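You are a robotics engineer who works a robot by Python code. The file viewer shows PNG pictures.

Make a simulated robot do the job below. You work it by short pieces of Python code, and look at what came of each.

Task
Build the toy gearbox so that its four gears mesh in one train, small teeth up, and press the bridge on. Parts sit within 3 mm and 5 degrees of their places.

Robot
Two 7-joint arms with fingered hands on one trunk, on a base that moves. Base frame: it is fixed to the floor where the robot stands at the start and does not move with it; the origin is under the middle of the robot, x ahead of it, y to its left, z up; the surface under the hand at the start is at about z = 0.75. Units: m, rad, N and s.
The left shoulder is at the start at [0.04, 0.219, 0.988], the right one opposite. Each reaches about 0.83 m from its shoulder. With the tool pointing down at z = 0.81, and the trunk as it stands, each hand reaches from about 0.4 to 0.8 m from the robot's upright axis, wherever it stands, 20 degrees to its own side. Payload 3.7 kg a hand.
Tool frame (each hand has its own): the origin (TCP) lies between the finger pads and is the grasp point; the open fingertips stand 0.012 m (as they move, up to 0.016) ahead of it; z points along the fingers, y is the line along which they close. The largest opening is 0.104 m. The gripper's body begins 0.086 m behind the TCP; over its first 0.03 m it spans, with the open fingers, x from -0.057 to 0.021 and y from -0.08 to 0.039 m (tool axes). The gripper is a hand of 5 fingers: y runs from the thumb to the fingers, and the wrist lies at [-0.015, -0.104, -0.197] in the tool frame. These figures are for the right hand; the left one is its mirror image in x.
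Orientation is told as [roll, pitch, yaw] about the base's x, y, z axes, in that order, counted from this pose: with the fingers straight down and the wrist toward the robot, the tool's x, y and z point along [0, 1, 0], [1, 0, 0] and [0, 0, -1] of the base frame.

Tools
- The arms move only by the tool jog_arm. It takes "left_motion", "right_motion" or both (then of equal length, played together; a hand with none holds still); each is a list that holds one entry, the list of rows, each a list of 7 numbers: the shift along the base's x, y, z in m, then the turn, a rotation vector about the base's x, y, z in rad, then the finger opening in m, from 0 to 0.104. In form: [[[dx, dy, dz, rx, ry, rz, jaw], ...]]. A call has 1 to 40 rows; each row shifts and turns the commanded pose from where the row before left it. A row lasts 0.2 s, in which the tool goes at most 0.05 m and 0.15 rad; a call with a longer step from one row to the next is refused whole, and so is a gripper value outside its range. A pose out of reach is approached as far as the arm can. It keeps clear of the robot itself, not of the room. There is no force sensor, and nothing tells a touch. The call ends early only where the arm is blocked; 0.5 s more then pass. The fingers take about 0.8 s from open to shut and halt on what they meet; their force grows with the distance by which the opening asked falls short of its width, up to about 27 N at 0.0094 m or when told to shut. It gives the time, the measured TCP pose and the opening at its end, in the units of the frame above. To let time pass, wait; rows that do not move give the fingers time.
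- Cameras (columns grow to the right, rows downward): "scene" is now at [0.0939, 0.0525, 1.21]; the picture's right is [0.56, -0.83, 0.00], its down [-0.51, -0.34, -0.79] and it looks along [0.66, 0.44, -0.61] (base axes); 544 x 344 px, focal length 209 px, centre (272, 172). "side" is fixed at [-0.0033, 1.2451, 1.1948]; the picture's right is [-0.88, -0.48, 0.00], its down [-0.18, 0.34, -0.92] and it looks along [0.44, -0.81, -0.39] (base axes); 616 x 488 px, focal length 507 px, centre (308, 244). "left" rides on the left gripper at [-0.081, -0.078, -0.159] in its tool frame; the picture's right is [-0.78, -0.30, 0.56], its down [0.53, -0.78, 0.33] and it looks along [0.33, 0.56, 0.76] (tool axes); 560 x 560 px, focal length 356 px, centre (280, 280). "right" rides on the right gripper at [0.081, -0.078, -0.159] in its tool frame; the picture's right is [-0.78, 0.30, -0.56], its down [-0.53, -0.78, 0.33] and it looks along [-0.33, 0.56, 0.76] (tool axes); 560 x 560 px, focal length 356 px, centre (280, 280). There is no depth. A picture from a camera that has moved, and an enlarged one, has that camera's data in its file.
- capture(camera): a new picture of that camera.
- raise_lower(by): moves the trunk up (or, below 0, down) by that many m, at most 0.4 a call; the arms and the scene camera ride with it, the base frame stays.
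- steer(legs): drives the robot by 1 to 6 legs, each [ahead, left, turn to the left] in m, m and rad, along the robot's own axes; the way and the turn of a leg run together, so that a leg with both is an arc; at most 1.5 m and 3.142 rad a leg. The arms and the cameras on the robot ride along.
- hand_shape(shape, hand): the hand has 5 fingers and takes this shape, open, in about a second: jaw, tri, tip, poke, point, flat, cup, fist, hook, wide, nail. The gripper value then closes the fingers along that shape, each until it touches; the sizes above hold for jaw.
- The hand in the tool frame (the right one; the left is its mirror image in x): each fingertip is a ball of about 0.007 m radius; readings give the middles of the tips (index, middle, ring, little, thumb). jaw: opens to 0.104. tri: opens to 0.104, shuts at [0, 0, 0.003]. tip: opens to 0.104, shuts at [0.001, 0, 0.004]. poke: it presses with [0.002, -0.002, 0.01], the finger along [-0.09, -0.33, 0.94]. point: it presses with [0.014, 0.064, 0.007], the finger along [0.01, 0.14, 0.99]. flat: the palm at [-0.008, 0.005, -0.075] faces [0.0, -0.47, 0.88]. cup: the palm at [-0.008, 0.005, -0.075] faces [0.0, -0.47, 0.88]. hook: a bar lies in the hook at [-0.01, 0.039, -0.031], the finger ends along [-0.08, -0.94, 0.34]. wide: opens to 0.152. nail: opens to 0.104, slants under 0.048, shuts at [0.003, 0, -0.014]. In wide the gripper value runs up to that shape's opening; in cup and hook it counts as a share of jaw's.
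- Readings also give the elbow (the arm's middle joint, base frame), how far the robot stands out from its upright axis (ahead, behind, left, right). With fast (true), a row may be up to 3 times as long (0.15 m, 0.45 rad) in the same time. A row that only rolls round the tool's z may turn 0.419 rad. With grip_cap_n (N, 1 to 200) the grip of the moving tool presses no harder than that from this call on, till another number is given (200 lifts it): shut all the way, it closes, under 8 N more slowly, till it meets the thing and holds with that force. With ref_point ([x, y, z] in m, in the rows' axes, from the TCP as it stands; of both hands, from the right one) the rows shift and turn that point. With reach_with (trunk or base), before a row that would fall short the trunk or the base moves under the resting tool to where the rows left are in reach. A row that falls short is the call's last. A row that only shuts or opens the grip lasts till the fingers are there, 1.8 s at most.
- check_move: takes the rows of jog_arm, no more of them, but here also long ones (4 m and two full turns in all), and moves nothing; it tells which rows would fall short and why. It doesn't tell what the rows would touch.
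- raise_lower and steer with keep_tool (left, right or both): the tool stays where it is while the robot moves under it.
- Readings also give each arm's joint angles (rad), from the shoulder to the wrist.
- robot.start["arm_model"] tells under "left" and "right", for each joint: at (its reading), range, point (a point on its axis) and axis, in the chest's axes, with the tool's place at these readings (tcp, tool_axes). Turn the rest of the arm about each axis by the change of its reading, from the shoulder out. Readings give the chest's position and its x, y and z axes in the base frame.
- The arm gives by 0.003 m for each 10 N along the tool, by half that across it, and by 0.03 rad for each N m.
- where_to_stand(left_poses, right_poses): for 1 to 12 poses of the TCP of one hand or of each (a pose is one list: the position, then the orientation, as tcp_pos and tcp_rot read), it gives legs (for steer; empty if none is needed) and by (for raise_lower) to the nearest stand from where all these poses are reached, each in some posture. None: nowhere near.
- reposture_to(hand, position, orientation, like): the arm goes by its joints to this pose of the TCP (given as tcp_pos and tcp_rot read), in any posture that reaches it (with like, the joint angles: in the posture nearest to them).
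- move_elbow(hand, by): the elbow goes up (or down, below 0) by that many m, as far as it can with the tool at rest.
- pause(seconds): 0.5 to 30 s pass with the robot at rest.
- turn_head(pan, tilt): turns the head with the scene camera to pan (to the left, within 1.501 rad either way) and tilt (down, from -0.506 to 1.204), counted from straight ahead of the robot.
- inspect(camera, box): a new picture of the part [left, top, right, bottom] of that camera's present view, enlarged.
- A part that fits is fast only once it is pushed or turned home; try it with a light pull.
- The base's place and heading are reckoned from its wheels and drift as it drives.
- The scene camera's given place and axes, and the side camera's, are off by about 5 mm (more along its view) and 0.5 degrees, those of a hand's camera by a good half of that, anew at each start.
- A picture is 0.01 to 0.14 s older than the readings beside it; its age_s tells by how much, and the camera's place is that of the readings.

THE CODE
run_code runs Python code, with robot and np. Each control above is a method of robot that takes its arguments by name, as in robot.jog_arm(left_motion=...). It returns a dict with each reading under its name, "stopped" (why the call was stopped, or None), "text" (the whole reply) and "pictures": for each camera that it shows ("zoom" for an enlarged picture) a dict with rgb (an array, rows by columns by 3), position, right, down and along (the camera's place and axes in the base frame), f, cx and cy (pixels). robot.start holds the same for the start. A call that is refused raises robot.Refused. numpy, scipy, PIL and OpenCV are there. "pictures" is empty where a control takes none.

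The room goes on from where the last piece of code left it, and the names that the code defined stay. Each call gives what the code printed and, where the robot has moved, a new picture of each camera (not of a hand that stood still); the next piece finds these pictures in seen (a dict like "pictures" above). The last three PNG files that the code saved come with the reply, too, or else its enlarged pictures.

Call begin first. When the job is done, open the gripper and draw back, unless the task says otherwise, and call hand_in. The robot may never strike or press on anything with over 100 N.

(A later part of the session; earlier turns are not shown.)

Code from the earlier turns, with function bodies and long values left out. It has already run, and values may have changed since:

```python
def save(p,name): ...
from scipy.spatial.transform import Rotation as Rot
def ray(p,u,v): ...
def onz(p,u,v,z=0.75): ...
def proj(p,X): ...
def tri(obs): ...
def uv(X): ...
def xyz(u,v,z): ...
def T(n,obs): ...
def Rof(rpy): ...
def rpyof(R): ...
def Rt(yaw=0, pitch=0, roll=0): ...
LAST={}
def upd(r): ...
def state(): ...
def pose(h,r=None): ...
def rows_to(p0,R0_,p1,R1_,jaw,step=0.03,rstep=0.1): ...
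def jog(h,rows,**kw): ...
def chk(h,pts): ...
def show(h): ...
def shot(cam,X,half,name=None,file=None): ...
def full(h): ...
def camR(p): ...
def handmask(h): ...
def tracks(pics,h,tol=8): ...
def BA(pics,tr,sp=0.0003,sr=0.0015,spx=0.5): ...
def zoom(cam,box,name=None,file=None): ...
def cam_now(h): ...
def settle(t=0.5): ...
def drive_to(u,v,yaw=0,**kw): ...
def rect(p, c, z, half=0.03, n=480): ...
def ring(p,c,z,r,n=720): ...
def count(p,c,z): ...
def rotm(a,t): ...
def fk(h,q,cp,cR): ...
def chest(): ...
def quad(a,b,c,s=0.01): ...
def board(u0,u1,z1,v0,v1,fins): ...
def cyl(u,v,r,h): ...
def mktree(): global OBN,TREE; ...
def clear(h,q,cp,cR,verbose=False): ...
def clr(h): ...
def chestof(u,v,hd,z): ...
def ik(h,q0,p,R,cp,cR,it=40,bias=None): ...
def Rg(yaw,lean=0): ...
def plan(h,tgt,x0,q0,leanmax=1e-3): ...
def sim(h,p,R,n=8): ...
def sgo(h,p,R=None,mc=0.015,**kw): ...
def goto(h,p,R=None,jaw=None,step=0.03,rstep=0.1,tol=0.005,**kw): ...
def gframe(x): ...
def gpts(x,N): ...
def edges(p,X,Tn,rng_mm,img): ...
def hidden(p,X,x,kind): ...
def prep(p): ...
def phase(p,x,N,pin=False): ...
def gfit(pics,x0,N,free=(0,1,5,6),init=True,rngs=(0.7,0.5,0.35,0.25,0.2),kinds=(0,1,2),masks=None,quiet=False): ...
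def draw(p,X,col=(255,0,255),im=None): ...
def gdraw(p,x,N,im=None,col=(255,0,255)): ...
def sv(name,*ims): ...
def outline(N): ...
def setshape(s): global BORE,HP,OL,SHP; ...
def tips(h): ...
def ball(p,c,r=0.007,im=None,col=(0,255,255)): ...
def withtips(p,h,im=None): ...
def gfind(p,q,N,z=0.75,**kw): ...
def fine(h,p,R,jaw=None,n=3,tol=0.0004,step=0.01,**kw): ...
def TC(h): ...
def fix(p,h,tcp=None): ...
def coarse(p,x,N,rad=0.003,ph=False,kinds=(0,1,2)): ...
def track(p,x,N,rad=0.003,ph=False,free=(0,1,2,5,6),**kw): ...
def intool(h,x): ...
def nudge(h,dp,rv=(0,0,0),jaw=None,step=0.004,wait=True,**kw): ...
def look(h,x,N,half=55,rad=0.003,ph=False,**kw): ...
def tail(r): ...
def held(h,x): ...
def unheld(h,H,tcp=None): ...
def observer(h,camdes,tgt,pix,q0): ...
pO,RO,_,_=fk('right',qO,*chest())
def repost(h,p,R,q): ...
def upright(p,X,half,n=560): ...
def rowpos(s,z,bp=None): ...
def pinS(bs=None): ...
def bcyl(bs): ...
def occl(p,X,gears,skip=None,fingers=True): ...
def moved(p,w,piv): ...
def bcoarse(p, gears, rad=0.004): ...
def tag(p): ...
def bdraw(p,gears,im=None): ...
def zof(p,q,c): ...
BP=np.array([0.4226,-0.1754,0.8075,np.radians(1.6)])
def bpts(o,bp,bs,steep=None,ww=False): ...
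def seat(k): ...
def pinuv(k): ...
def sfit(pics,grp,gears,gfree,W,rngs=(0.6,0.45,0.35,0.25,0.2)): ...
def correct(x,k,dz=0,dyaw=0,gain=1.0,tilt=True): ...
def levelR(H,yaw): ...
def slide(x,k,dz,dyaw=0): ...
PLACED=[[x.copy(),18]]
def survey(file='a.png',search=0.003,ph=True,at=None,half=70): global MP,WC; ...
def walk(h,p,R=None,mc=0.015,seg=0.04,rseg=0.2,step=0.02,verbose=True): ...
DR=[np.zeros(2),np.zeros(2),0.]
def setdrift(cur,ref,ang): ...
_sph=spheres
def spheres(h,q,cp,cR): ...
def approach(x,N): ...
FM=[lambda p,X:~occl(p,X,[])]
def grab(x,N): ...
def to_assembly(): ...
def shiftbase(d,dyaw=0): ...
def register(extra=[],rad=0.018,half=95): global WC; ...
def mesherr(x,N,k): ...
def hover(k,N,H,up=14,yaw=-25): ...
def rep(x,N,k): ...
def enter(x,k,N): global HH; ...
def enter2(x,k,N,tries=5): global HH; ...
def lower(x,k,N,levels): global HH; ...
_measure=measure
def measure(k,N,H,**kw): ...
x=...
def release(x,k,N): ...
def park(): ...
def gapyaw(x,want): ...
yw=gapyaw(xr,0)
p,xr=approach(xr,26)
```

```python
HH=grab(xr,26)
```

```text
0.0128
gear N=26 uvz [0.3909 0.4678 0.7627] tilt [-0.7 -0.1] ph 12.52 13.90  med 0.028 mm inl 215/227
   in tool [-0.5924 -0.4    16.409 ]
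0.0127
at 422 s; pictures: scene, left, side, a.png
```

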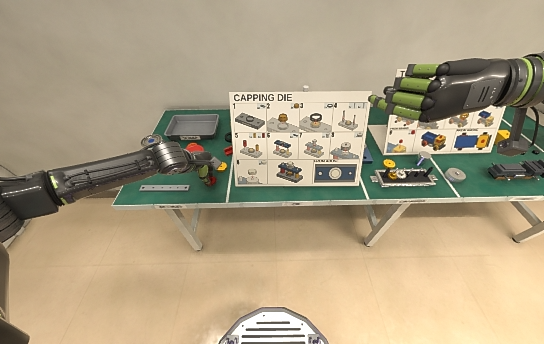

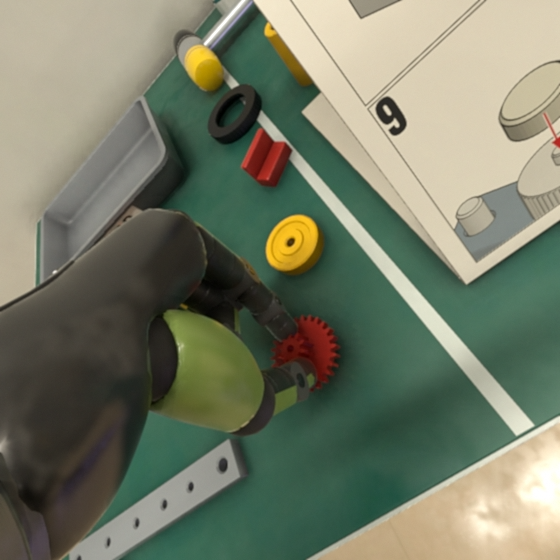

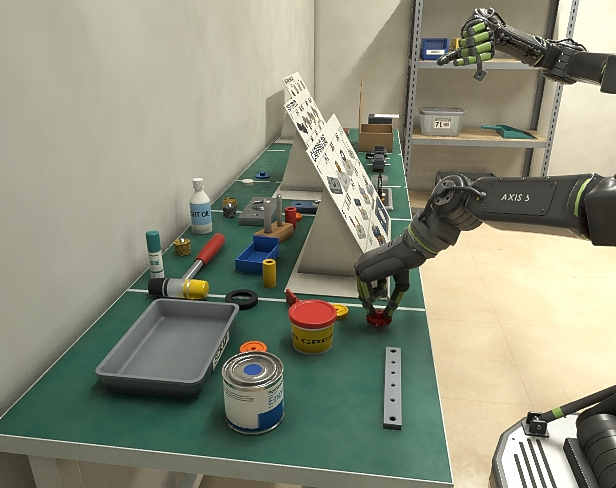

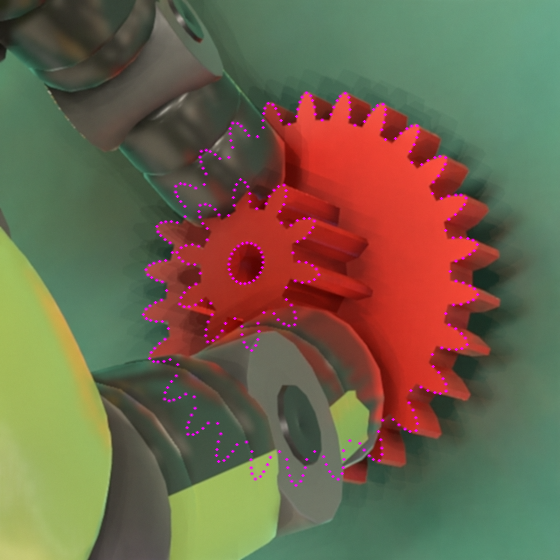

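```python
walk('left',xyz(0.37,0.47,0.88),verbose=False,step=0.02)
walk('left',xyz(0.31,0.47,1.0),Rt(-15),verbose=False,seg=0.1,step=0.03)
drive_to(-0.15,-0.41,0);setdrift(BP,(0.416,-0.186),np.degrees(BP[3]))
R=levelR(HH,-25);walk('left',xyz(0.39,-0.16,0.88),R,seg=0.1,verbose=False,step=0.03)
sgo('right',pO,RO);settle();show('left');show('right')
p,x=look('left',unheld('left',HH),26,free=range(7),rad=0.001,masks=FM);HH=held('left',x)
register([(unheld('left',HH),26)])
```

```text
base [-0.1542 -0.4175  0.    ] -0.4745898318819417 None []
left uvz [ 0.3865 -0.1588  0.8812] rpy [  0.2   0.2 -24.9] w 0.0127 q [1.484, 1.068, -1.545, 1.758, 1.319, -0.911, 0.33] elbow [0.0585 0.0655 1.0941]
right uvz [ 0.4055 -0.4736  0.9343] rpy [-74.5  -0.5 129.2] w 0.0295 q [1.227, 0.831, -1.41, 1.602, -0.475, 0.595, 0.323] elbow [ 0.1025 -0.8611  1.0337]
gear N=26 uvz [ 0.3864 -0.1582  0.8643] tilt [1.3 1. ] ph 5.63 29.07  med 0.037 mm inl 178/215
   in tool [ 0.4019 -0.3553 16.9415]
shift [ 4.2913  5.8315 -0.    ]
[[  1.462    0.5574  -1.5275   8.1226  -9.541  -19.3772]
 [  2.0129  -1.4276   0.8153  -0.0076   0.4591 -22.6227]] 276:0.10 62:0.09 299:0.10 172:0.09 321:0.09 52:0.05 194:0.05
[[ 0.2556  0.1763 -0.4433  0.3092 -0.5871 -1.2781]
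 [ 0.5809 -1.9679  2.3529 -0.0923  0.318  -1.6686]] 278:0.10 69:0.08 299:0.08 175:0.05 321:0.08 52:0.06 194:0.05
BP [ 0.4239 -0.1626  0.8078] 3.1700413915993284
at 436 s; pictures: scene, right, left, side, a.png
```

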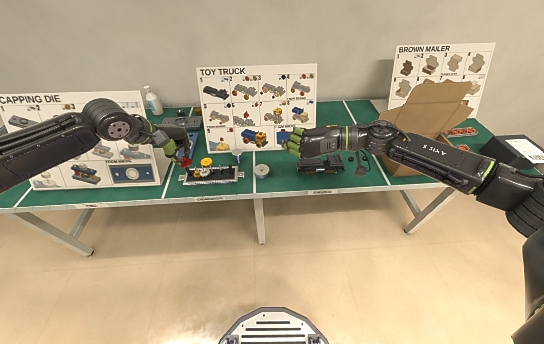

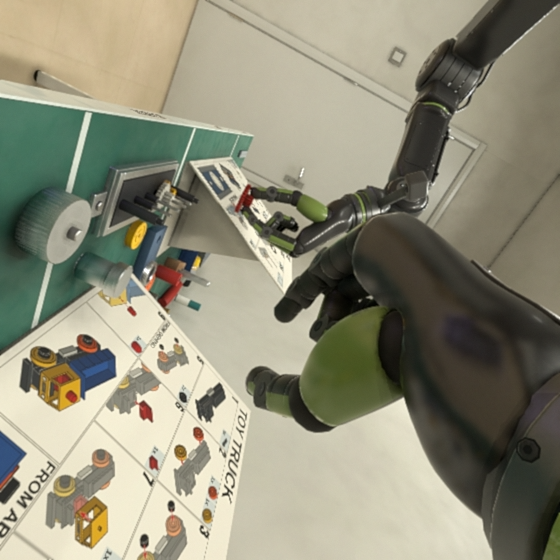

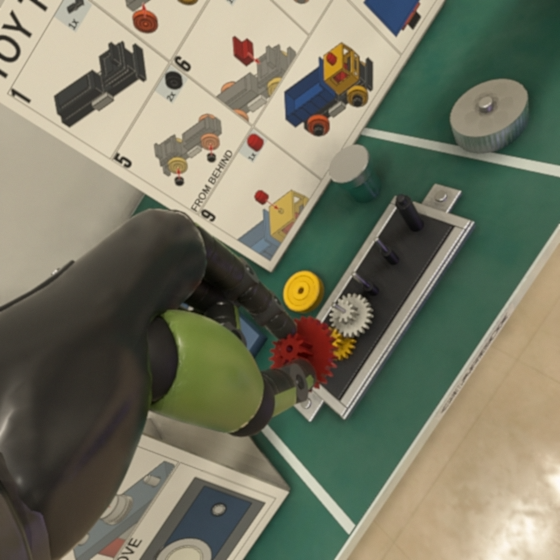

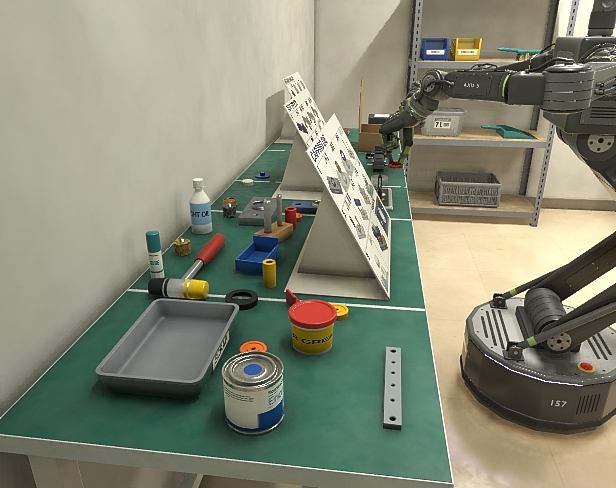

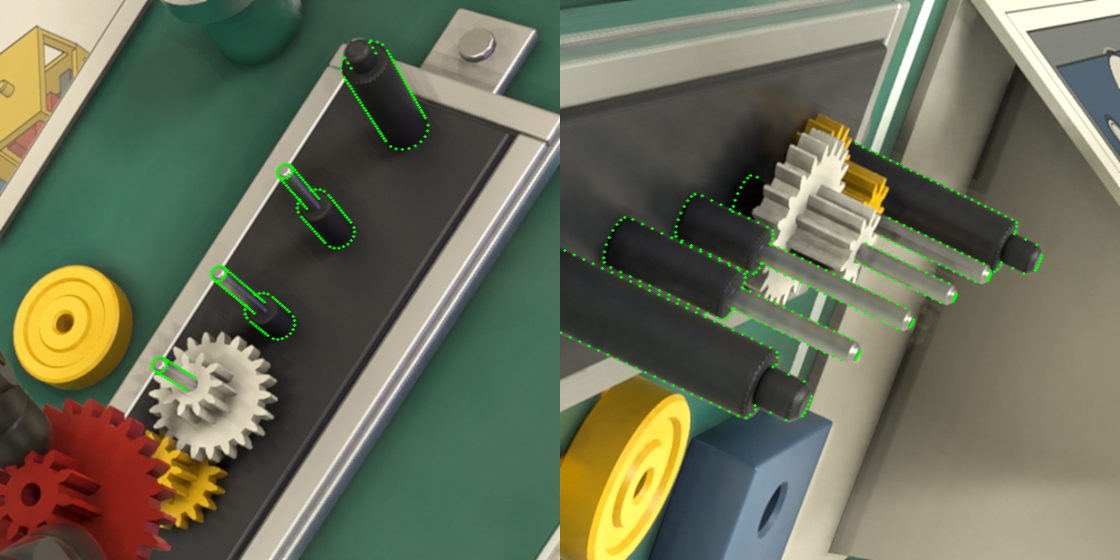

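```python
def measure(k,N,H,**kw):
    keep=[a[0].copy() for a in PLACED];x,H=_measure(k,N,H,**kw)
    print('    seen phases',[(np.degrees(a[0][5:7]-b[5:7])).round(1) for a,b in zip(PLACED,keep)])
    for a,b in zip(PLACED,keep): a[0]=b
    return x,H
hover(2,26,HH,up=12);x,HH=measure(2,26,HH,file='b.png');dy=rep(x,26,2)
correct(x,2,dz=BP[2]+0.007-x[2],dyaw=dy);x,HH=measure(2,26,HH,file=None)
x=enter2(x,2,26)
```

```text
left uvz [ 0.4269 -0.2153  0.8356] rpy [ -0.1  -1.2 -18.7] w 0.013 q [1.393, 0.853, -1.576, 1.632, 1.072, -0.859, 0.623] elbow [0.108  0.0278 1.0711]
clear 0.109 fing-truck; wall 0.425 hand
off pin 3: du 1.03 dv 0.31  over tip 11.07 over seat 40.11 tilt [0.72 0.35] | left only [ 1.1   0.37 10.63] | in tool [ 0.66 -0.26 16.9 ]
    12:0.03 42:0.03 222:0.04 183:0.05 11:0.17 120:0.04 196:0.04 154:0.04 32:0.09 125:0.03 198:0.03 302:0.09 56:0.12 186:0.05 200:0.05
    seen phases [array([4.6, 7.9]), array([ 0., -0.])]
    mesh err -0.33 mm -> turn 0.96 deg; lower pinion phase 31.5
off pin 3: du 0.44 dv 0.77  over tip 7.63 over seat 36.67 tilt [ 0.07 -0.35] | left only [0.48 0.74 7.31] | in tool [ 0.68 -0.26 16.9 ]
    13:0.04 37:0.04 221:0.03 175:0.06 93:0.05 204:0.04 153:0.05 33:0.07 159:0.03 192:0.03 290:0.10 58:0.09 186:0.04 192:0.04
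    seen phases [array([5.6, 8.7]), array([-0. , -0.3])]
off pin 3: du -0.27 dv -0.38  over tip 2.03 over seat 31.07 tilt [ 0.04 -0.25] | left only [-0.36 -0.39  2.  ] | in tool [ 0.64 -0.32 16.78]
    29:0.07 25:0.04 222:0.04 166:0.06 62:0.06 225:0.05 145:0.06 33:0.03 185:0.03 193:0.03 264:0.11 57:0.05 185:0.03 194:0.04
    seen phases [array([0.9, 0.2]), array([ 0. , -0.5])]
    mesh err -0.11 mm -> turn 0.33 deg; lower pinion phase 31.5
off pin 3: du 0.10 dv -0.07  over tip -3.54 over seat 25.50 tilt [ 0.01 -0.19] | left only [ 0.03 -0.12 -3.53] | in tool [ 0.62 -0.28 16.89]
    36:0.04 19:0.04 220:0.03 159:0.05 35:0.05 228:0.04 146:0.05 33:0.03 185:0.03 200:0.03 239:0.12 55:0.06 185:0.04 199:0.04
    seen phases [array([1.4, 0.9]), array([-0.1, -0.8])]
    mesh err -0.11 mm -> turn 0.34 deg; lower pinion phase 31.5
at 443 s; pictures: scene, left, side, b.png, a.png
```

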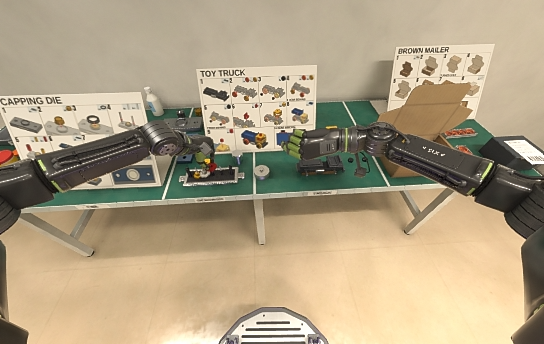

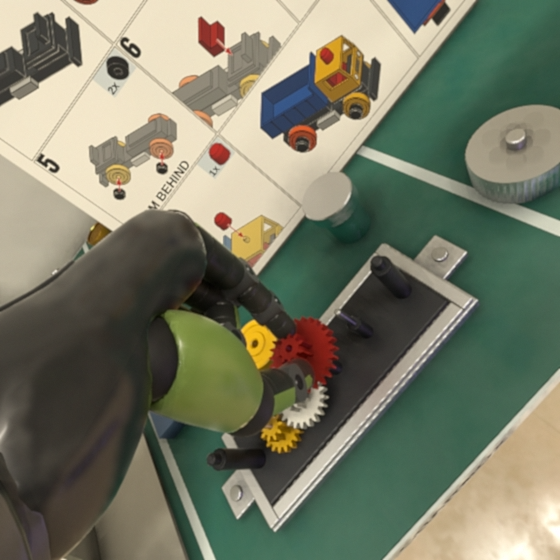

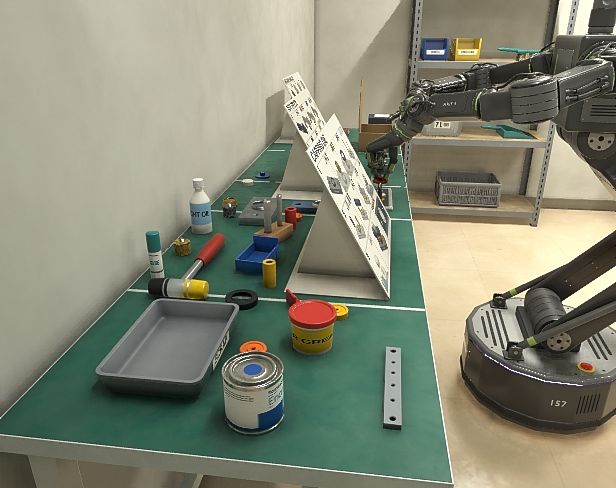

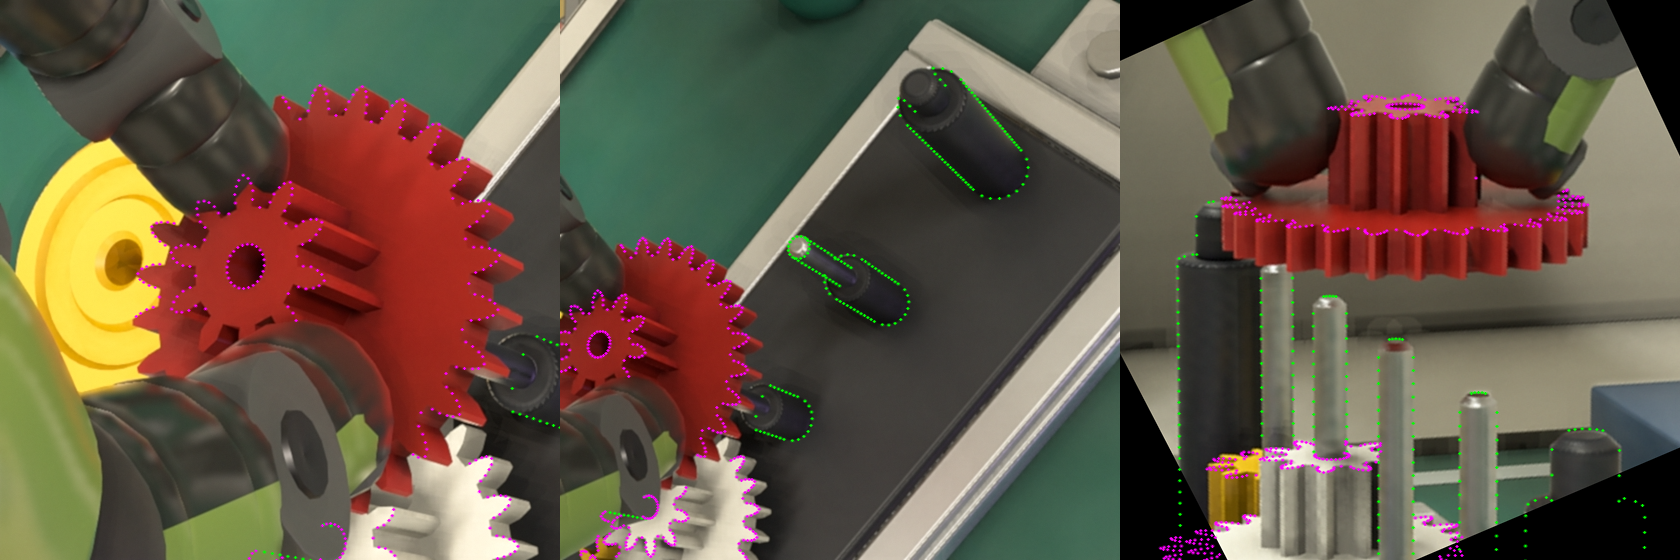

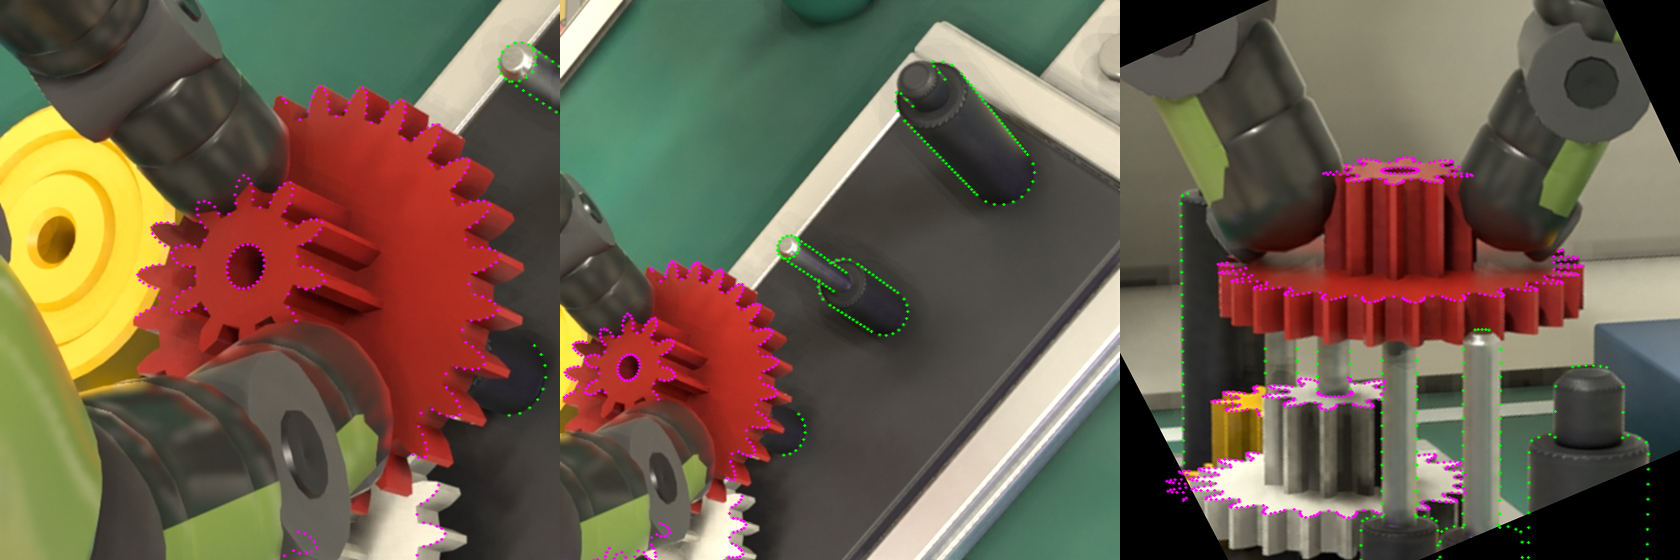

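```python
def mesh_down(x,k,N):
    global HH
    x=lower(x,k,N,(0.019,0.0118))
    for it in range(3):
        e,dy=mesherr(x,N,k)
        if abs(e)<0.00016: break
        slide(x,k,0,dy);x,HH=measure(k,N,HH,file=None);rep(x,N,k)
    if abs(mesherr(x,N,k)[0])<0.00022: x=lower(x,k,N,(0.007,0.0005))
    return x
x=mesh_down(x,2,26)
```

```text
off pin 3: du 0.11 dv -0.14  over tip -10.18 over seat 18.86 tilt [-0.45 -0.11] | left only [  0.08  -0.15 -10.3 ] | in tool [ 0.5  -0.33 16.76]
    39:0.02 12:0.04 220:0.03 158:0.05 16:0.04 227:0.04 137:0.06 48:0.03 121:0.03 189:0.02 212:0.11 50:0.05 123:0.04 190:0.04
    seen phases [array([1.4, 0.9]), array([-0. , -1.3])]
    mesh err -0.14 mm -> turn 0.40 deg; lower pinion phase 31.5
off pin 3: du 0.13 dv 0.12  over tip -17.83 over seat 11.21 tilt [ 0.03 -0.39] | left only [  0.12   0.12 -17.91] | in tool [ 0.65 -0.21 16.82]
    64:0.02 224:0.03 169:0.05 230:0.05 145:0.07 26:0.03 92:0.04 159:0.02 208:0.12 26:0.05 93:0.04 160:0.04
    seen phases [array([  0.9, -11. ]), array([ 0.2, -0. ])]
    mesh err 0.01 mm -> turn -0.02 deg; lower pinion phase 31.5
off pin 3: du 0.02 dv 0.15  over tip -21.21 over seat 7.83 tilt [ 0.07 -0.38] | left only [ -0.01   0.15 -21.51] | in tool [ 0.66 -0.13 16.93]
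    64:0.03 217:0.04 172:0.05 225:0.05 144:0.07 49:0.07 149:0.03 201:0.08 64:0.09 152:0.03
    seen phases [array([0., 0.]), array([ 1. , -2.1])]
    mesh err 0.04 mm -> turn -0.11 deg; lower pinion phase 31.5
off pin 3: du 0.03 dv 0.17  over tip -28.53 over seat 0.51 tilt [ 0.02 -0.34] | left only [ -0.     0.11 -28.78] | in tool [ 0.65 -0.16 16.92]
    68:0.03 209:0.03 185:0.05 213:0.05 167:0.06 41:0.03 139:0.03 208:0.08 43:0.05 141:0.03
    seen phases [array([ 0.5, -0. ]), array([ -18.6, -238.8])]
    mesh err -0.02 mm -> turn 0.07 deg; lower pinion phase 31.5
at 449 s; pictures: scene, left, side, a.png
```

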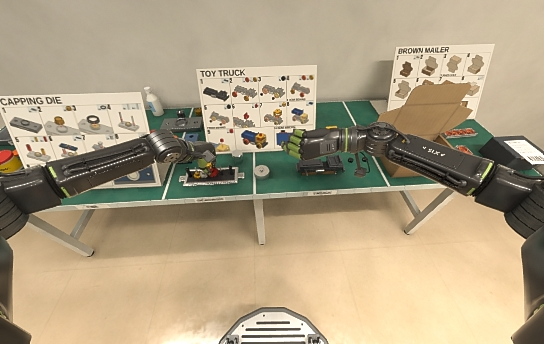

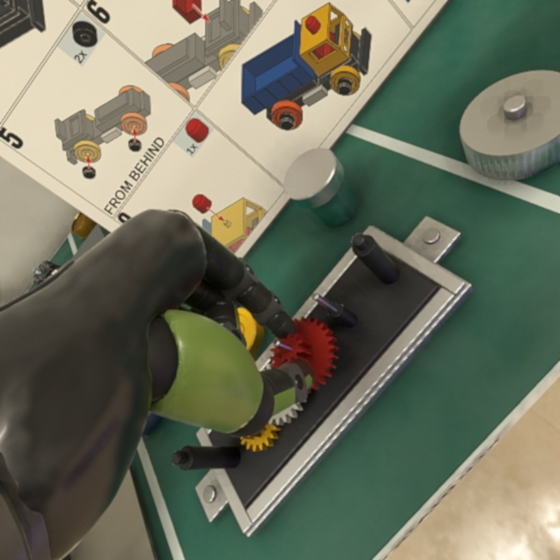

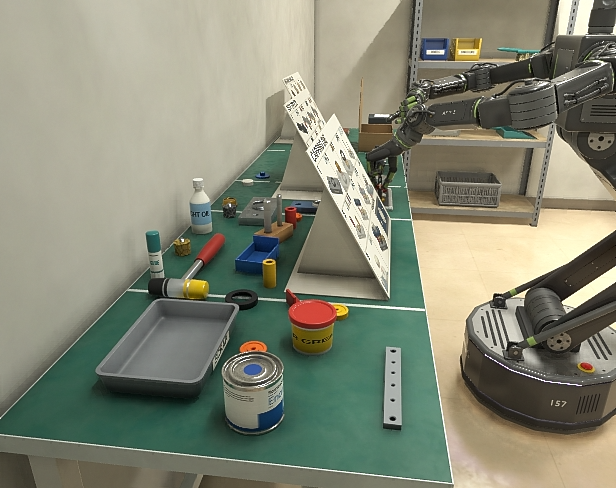

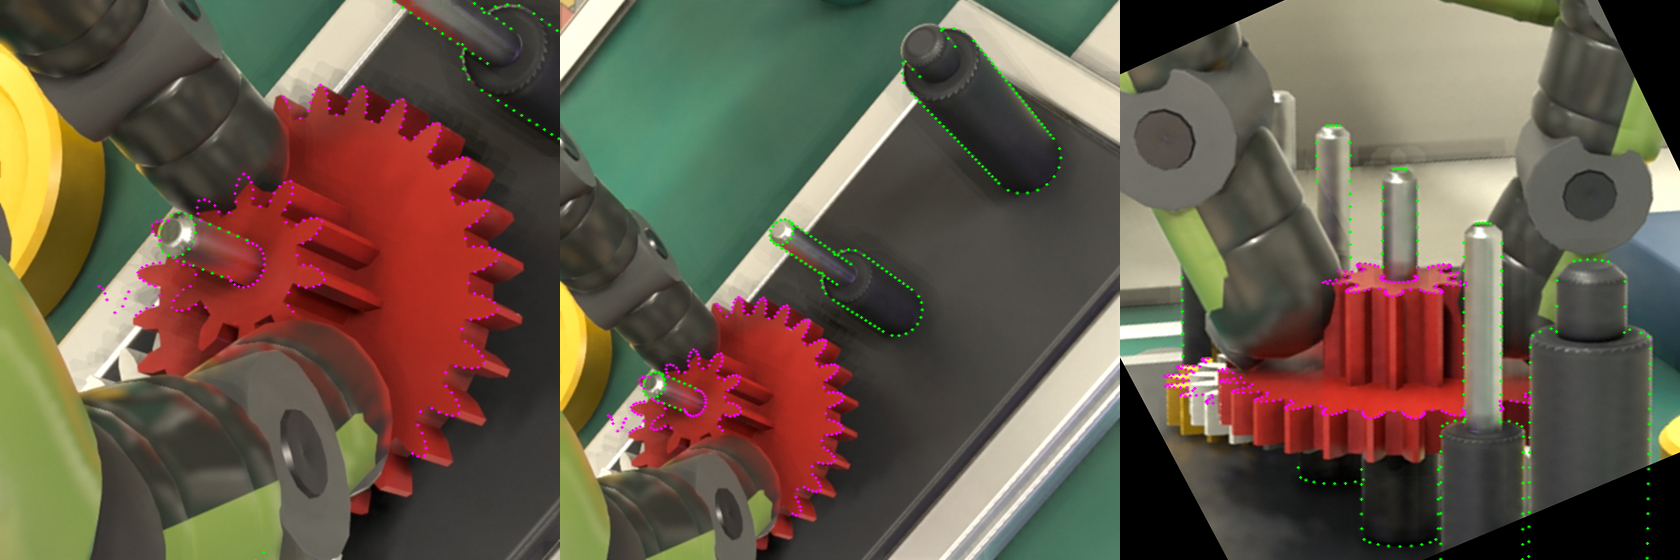

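```python
release(x,2,26)
```

```text
187:0.05 154:0.04 225:0.04 355:0.05 280:0.09 53:0.04 71:0.05 196:0.05
gear 1 off [-0.13 -0.15] over seat 0.07 phases 19.8 25.9
gear 2 off [ 0.02 -0.16] over seat 0.02 phases 0.4 34.7
gear 3 off [-0.12  0.07] over seat -0.04 phases 12.1 35.6
    mesh err -0.19 mm -> turn 0.65 deg; lower pinion phase 22.7
    mesh err 0.12 mm -> turn -0.34 deg; lower pinion phase 31.6
at 456 s; pictures: scene, left, side, a.png
```

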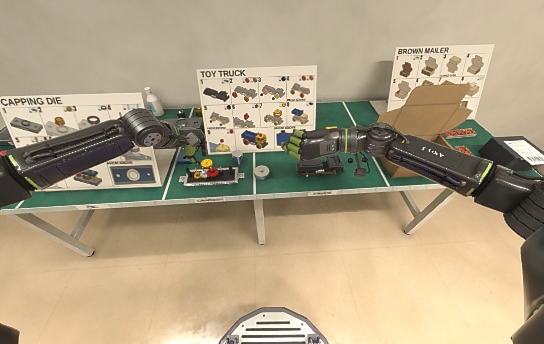

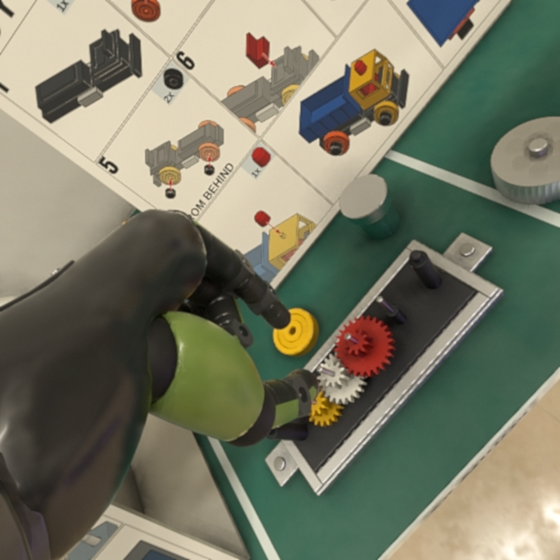

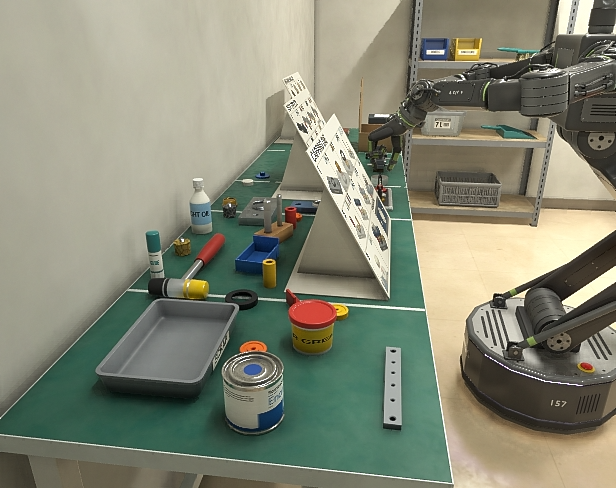

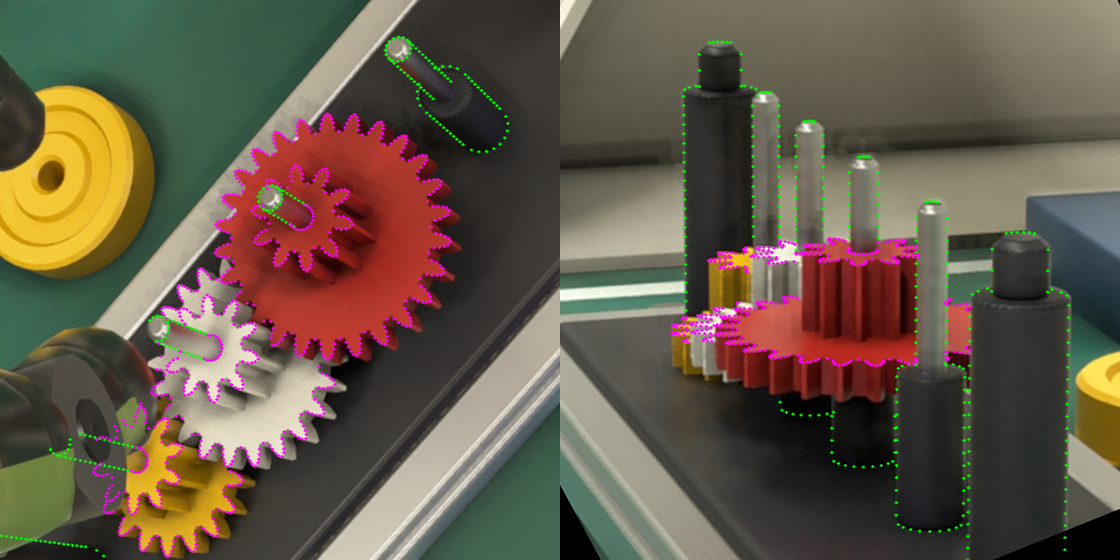

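```python
park()
DRcur=[a for a in DR];setdrift((0,0),(0,0),0);WALL=0.898
def simpath(stand,wps,q0,verbose=False):
    cp,cR=chestof(stand[0],stand[1],np.radians(stand[2]),stand[3]);q=np.array(q0);out=[]
    p0,R0_=fk('left',q,cp,cR)[:2]
    for p,R in wps:
        rv=Rot.from_matrix(R@R0_.T).as_rotvec();m=9;em=0
        for t in np.linspace(0,1,11)[1:]:
            q,e=ik('left',q,p0+(p-p0)*t,Rot.from_rotvec(rv*t).as_matrix()@R0_,cp,cR);c=clear('left',q,cp,cR).min();em=max(em,e)
            if c<m: m=c;qm=q
        p0,R0_=p,R;out.append(round(m,3) if em<0.002 else -1)
        if verbose: print(uv(p).round(3),q.round(2),uv(fk('left',q,cp,cR)[2][3]).round(2),end=' ');clear('left',qm,cp,cR,True)
    return out
qs=[2.044,1.066,-1.775,1.948,1.531,-1.124,0.553]
def route(u=0.805,y1=-80,y2=-74,z=0.795): return [(xyz(0.76,-0.17,1.10),Rt(y1)),(xyz(0.79,-0.16,z+0.02),Rt(y1)),(xyz(u,-0.22,z),Rt(y1)),(xyz(u,-0.40,z),Rt(y1)),(xyz(0.803,-0.429,z),Rt(y2)),(xyz(0.803,-0.429,0.767),Rt(y2))]
for st in([0.23,-0.11,-72,1.225],[0.23,-0.11,-60,1.225],[0.2,-0.14,-65,1.225],[0.26,-0.08,-65,1.225],[0.23,-0.11,-85,1.225],[0.23,-0.11,-72,1.18]):
    print(st,simpath(st,route(),qs))
simpath([0.23,-0.11,-65,1.225],route(),qs,True)
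for u in(0.795,0.805,0.815):
    for y1 in(-70,-80,-90,-100): print(u,y1,simpath([0.23,-0.11,-65,1.225],route(u,y1),qs))
```

```text
[0.23, -0.11, -72, 1.225] [np.float64(0.07), np.float64(-0.016), np.float64(-0.014), -1, -1, -1]
[0.23, -0.11, -60, 1.225] [np.float64(0.069), np.float64(0.042), np.float64(0.028), np.float64(0.007), np.float64(0.008), np.float64(0.009)]
[0.2, -0.14, -65, 1.225] [np.float64(0.071), np.float64(0.001), -1, -1, -1, -1]
[0.26, -0.08, -65, 1.225] [np.float64(0.047), -1, np.float64(0.029), np.float64(0.007), np.float64(0.008), np.float64(0.009)]
[0.23, -0.11, -85, 1.225] [np.float64(0.033), -1, np.float64(0.031), np.float64(0.007), np.float64(0.008), -1]
[0.23, -0.11, -72, 1.18] [np.float64(0.045), np.float64(-0.037), np.float64(-0.034), -1, -1, np.float64(0.009)]
[ 0.76 -0.17  1.1 ] [ 2.17  2.08 -1.65  2.17  1.68 -1.46 -0.13] [0.66 0.17 1.15] clear 0.096 upper-capb; wall 0.069 wrist
[ 0.79  -0.16   0.815] [ 2.32  2.28 -2.52  1.83  1.38 -0.8  -0.59] [0.61 0.17 1.08] clear 0.025 upper-capb; wall 0.036 hand
[ 0.805 -0.22   0.795] [ 2.83  2.52 -2.52  1.72  1.05 -1.17 -0.68] [0.59 0.08 0.98] clear -0.044 upper-capb; wall 0.009 hand
[ 0.805 -0.4    0.795] [ 2.92  2.52 -2.52  1.66  0.73 -1.21 -0.37] [0.6  0.06 0.98] clear -0.039 upper-capb; wall -0.054 hand
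[ 0.803 -0.429  0.795] [ 2.92  2.52 -2.52  1.7   0.6  -1.2  -0.16] [0.6  0.06 0.98] clear -0.039 upper-capb; wall -0.064 hand
[ 0.803 -0.429  0.767] [ 2.92  2.52 -2.52  1.66  0.59 -1.14 -0.2 ] [0.6  0.06 0.98] clear -0.039 upper-capb; wall -0.075 hand
0.795 -70 [np.float64(0.075), -1, -1, -1, -1, -1]
0.795 -80 [np.float64(0.069), -1, -1, -1, -1, -1]
0.795 -90 [np.float64(0.051), -1, -1, -1, -1, -1]
0.795 -100 [np.float64(0.034), -1, -1, np.float64(0.013), -1, -1]
0.805 -70 [np.float64(0.075), -1, -1, -1, -1, -1]
0.805 -80 [np.float64(0.069), -1, -1, -1, -1, -1]
0.805 -90 [np.float64(0.051), -1, -1, -1, -1, -1]
0.805 -100 [np.float64(0.034), -1, -1, np.float64(0.003), -1, -1]
0.815 -70 [np.float64(0.075), -1, -1, -1, -1, -1]
0.815 -80 [np.float64(0.069), -1, -1, -1, -1, -1]
0.815 -90 [np.float64(0.051), -1, -1, -1, -1, -1]
0.815 -100 [np.float64(0.034), -1, -1, np.float64(-0.007), -1, -1]
at 460 s; pictures: scene, right, left, side
```

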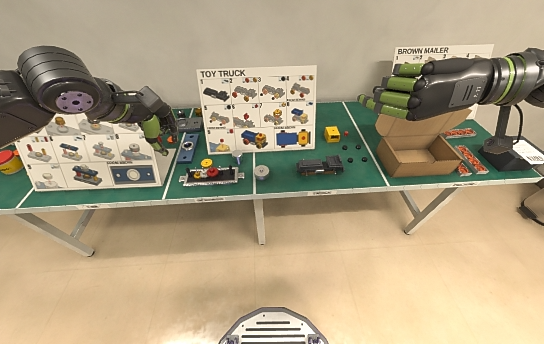

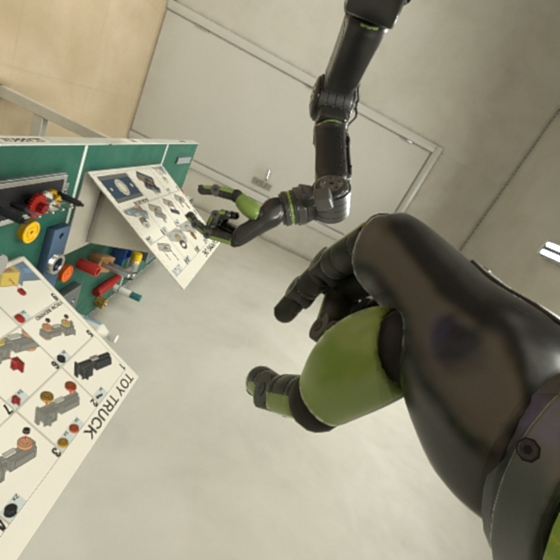

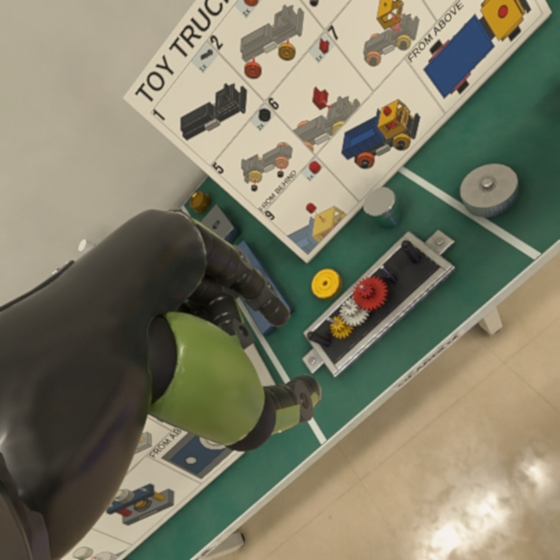

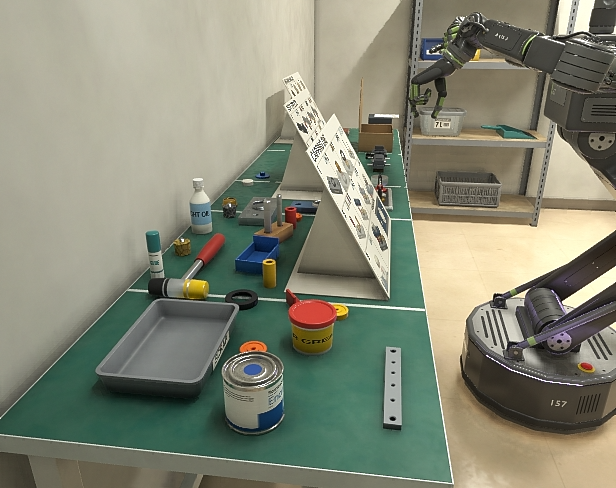

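```python
simpath([0.24,-0.11,-55,1.225],route(),qs,True)
for st in([0.24,-0.11,-55,1.225],[0.24,-0.13,-50,1.225],[0.27,-0.09,-55,1.225],[0.27,-0.11,-45,1.225]):
  for u,y1 in((0.805,-80),(0.805,-88),(0.812,-80),(0.80,-95)): print(st,u,y1,np.array(simpath(st,route(u,y1),qs)))
# overlay the spheres on the left hand as the right and scene cameras see it
def sphdraw(p):
    C,r,n,_,_=_sph('left',LAST['left_joint angles'],*chest());im=None
    for c,rr,nn in zip(C,r,n):
        if nn in('cam','wrist','wb','hand','fore'): im=ball(p,xyz(*c),rr,im,{'cam':(255,0,0),'wrist':(0,255,255),'wb':(255,255,0),'hand':(0,255,0),'fore':(255,0,255)}[nn])
    return im
settle();P0,R=pose('left');c=P0+R@np.array([-0.02,-0.06,-0.12])
sv('a.png',sphdraw(shot('right',c,105)),sphdraw(shot('scene',c,85)))
```

```text
[ 0.76 -0.17  1.1 ] [ 2.1   1.8  -1.75  2.15  1.7  -1.27 -0.06] [0.67 0.2  1.2 ] clear 0.098 fing-truck; wall 0.069 wrist
[ 0.79  -0.16   0.815] [ 1.74  1.55 -2.52  1.81  1.63 -0.19 -0.35] [0.71 0.15 1.21] clear 0.042 fing-die; wall 0.041 wrist
[ 0.805 -0.22   0.795] [ 1.64  1.27 -2.51  1.66  1.63 -0.05 -0.15] [0.75 0.07 1.22] clear 0.037 cam-truck; wall 0.025 wrist
[ 0.805 -0.4    0.795] [ 1.46  0.8  -2.24  1.29  1.63 -0.18  0.11] [ 0.75 -0.08  1.19] clear 0.007 cam-truck; wall 0.024 wrist
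[ 0.803 -0.429  0.795] [ 1.46  0.71 -2.26  1.24  1.31 -0.21  0.57] [ 0.74 -0.11  1.19] clear 0.008 cam-truck; wall 0.032 hand
[ 0.803 -0.429  0.767] [ 1.39  0.67 -2.26  1.16  1.32 -0.16  0.57] [ 0.74 -0.12  1.17] clear 0.009 cam-truck; wall 0.033 hand
[0.24, -0.11, -55, 1.225] 0.805 -80 [0.069 0.041 0.025 0.007 0.008 0.009]
[0.24, -0.11, -55, 1.225] 0.805 -88 [ 0.055  0.033  0.022  0.016 -1.    -1.   ]
[0.24, -0.11, -55, 1.225] 0.812 -80 [ 0.069  0.041  0.02  -1.     0.008  0.009]
[0.24, -0.11, -55, 1.225] 0.8 -95 [ 0.042  0.024  0.019  0.014 -1.    -1.   ]
[0.24, -0.13, -50, 1.225] 0.805 -80 [ 0.069  0.042  0.027 -1.    -1.     0.009]
[0.24, -0.13, -50, 1.225] 0.805 -88 [ 0.055  0.035  0.021  0.016 -1.    -1.   ]
[0.24, -0.13, -50, 1.225] 0.812 -80 [ 0.069  0.042  0.022  0.013 -1.     0.009]
[0.24, -0.13, -50, 1.225] 0.8 -95 [ 0.043  0.026  0.017  0.012 -1.    -1.   ]
[0.27, -0.09, -55, 1.225] 0.805 -80 [0.055 0.039 0.027 0.007 0.008 0.009]
[0.27, -0.09, -55, 1.225] 0.805 -88 [ 0.054  0.026  0.011  0.009 -1.    -1.   ]
[0.27, -0.09, -55, 1.225] 0.812 -80 [0.055 0.039 0.019 0.013 0.008 0.009]
[0.27, -0.09, -55, 1.225] 0.8 -95 [ 0.041  0.019  0.01   0.007 -1.    -1.   ]
[0.27, -0.11, -45, 1.225] 0.805 -80 [0.065 0.039 0.024 0.007 0.008 0.009]
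[0.27, -0.11, -45, 1.225] 0.805 -88 [0.054 0.028 0.012 0.01  0.008 0.009]
[0.27, -0.11, -45, 1.225] 0.812 -80 [0.065 0.039 0.017 0.013 0.008 0.009]
[0.27, -0.11, -45, 1.225] 0.8 -95 [ 0.042  0.019  0.008  0.006 -1.    -1.   ]
at 460 s; pictures: scene, side, a.png
```

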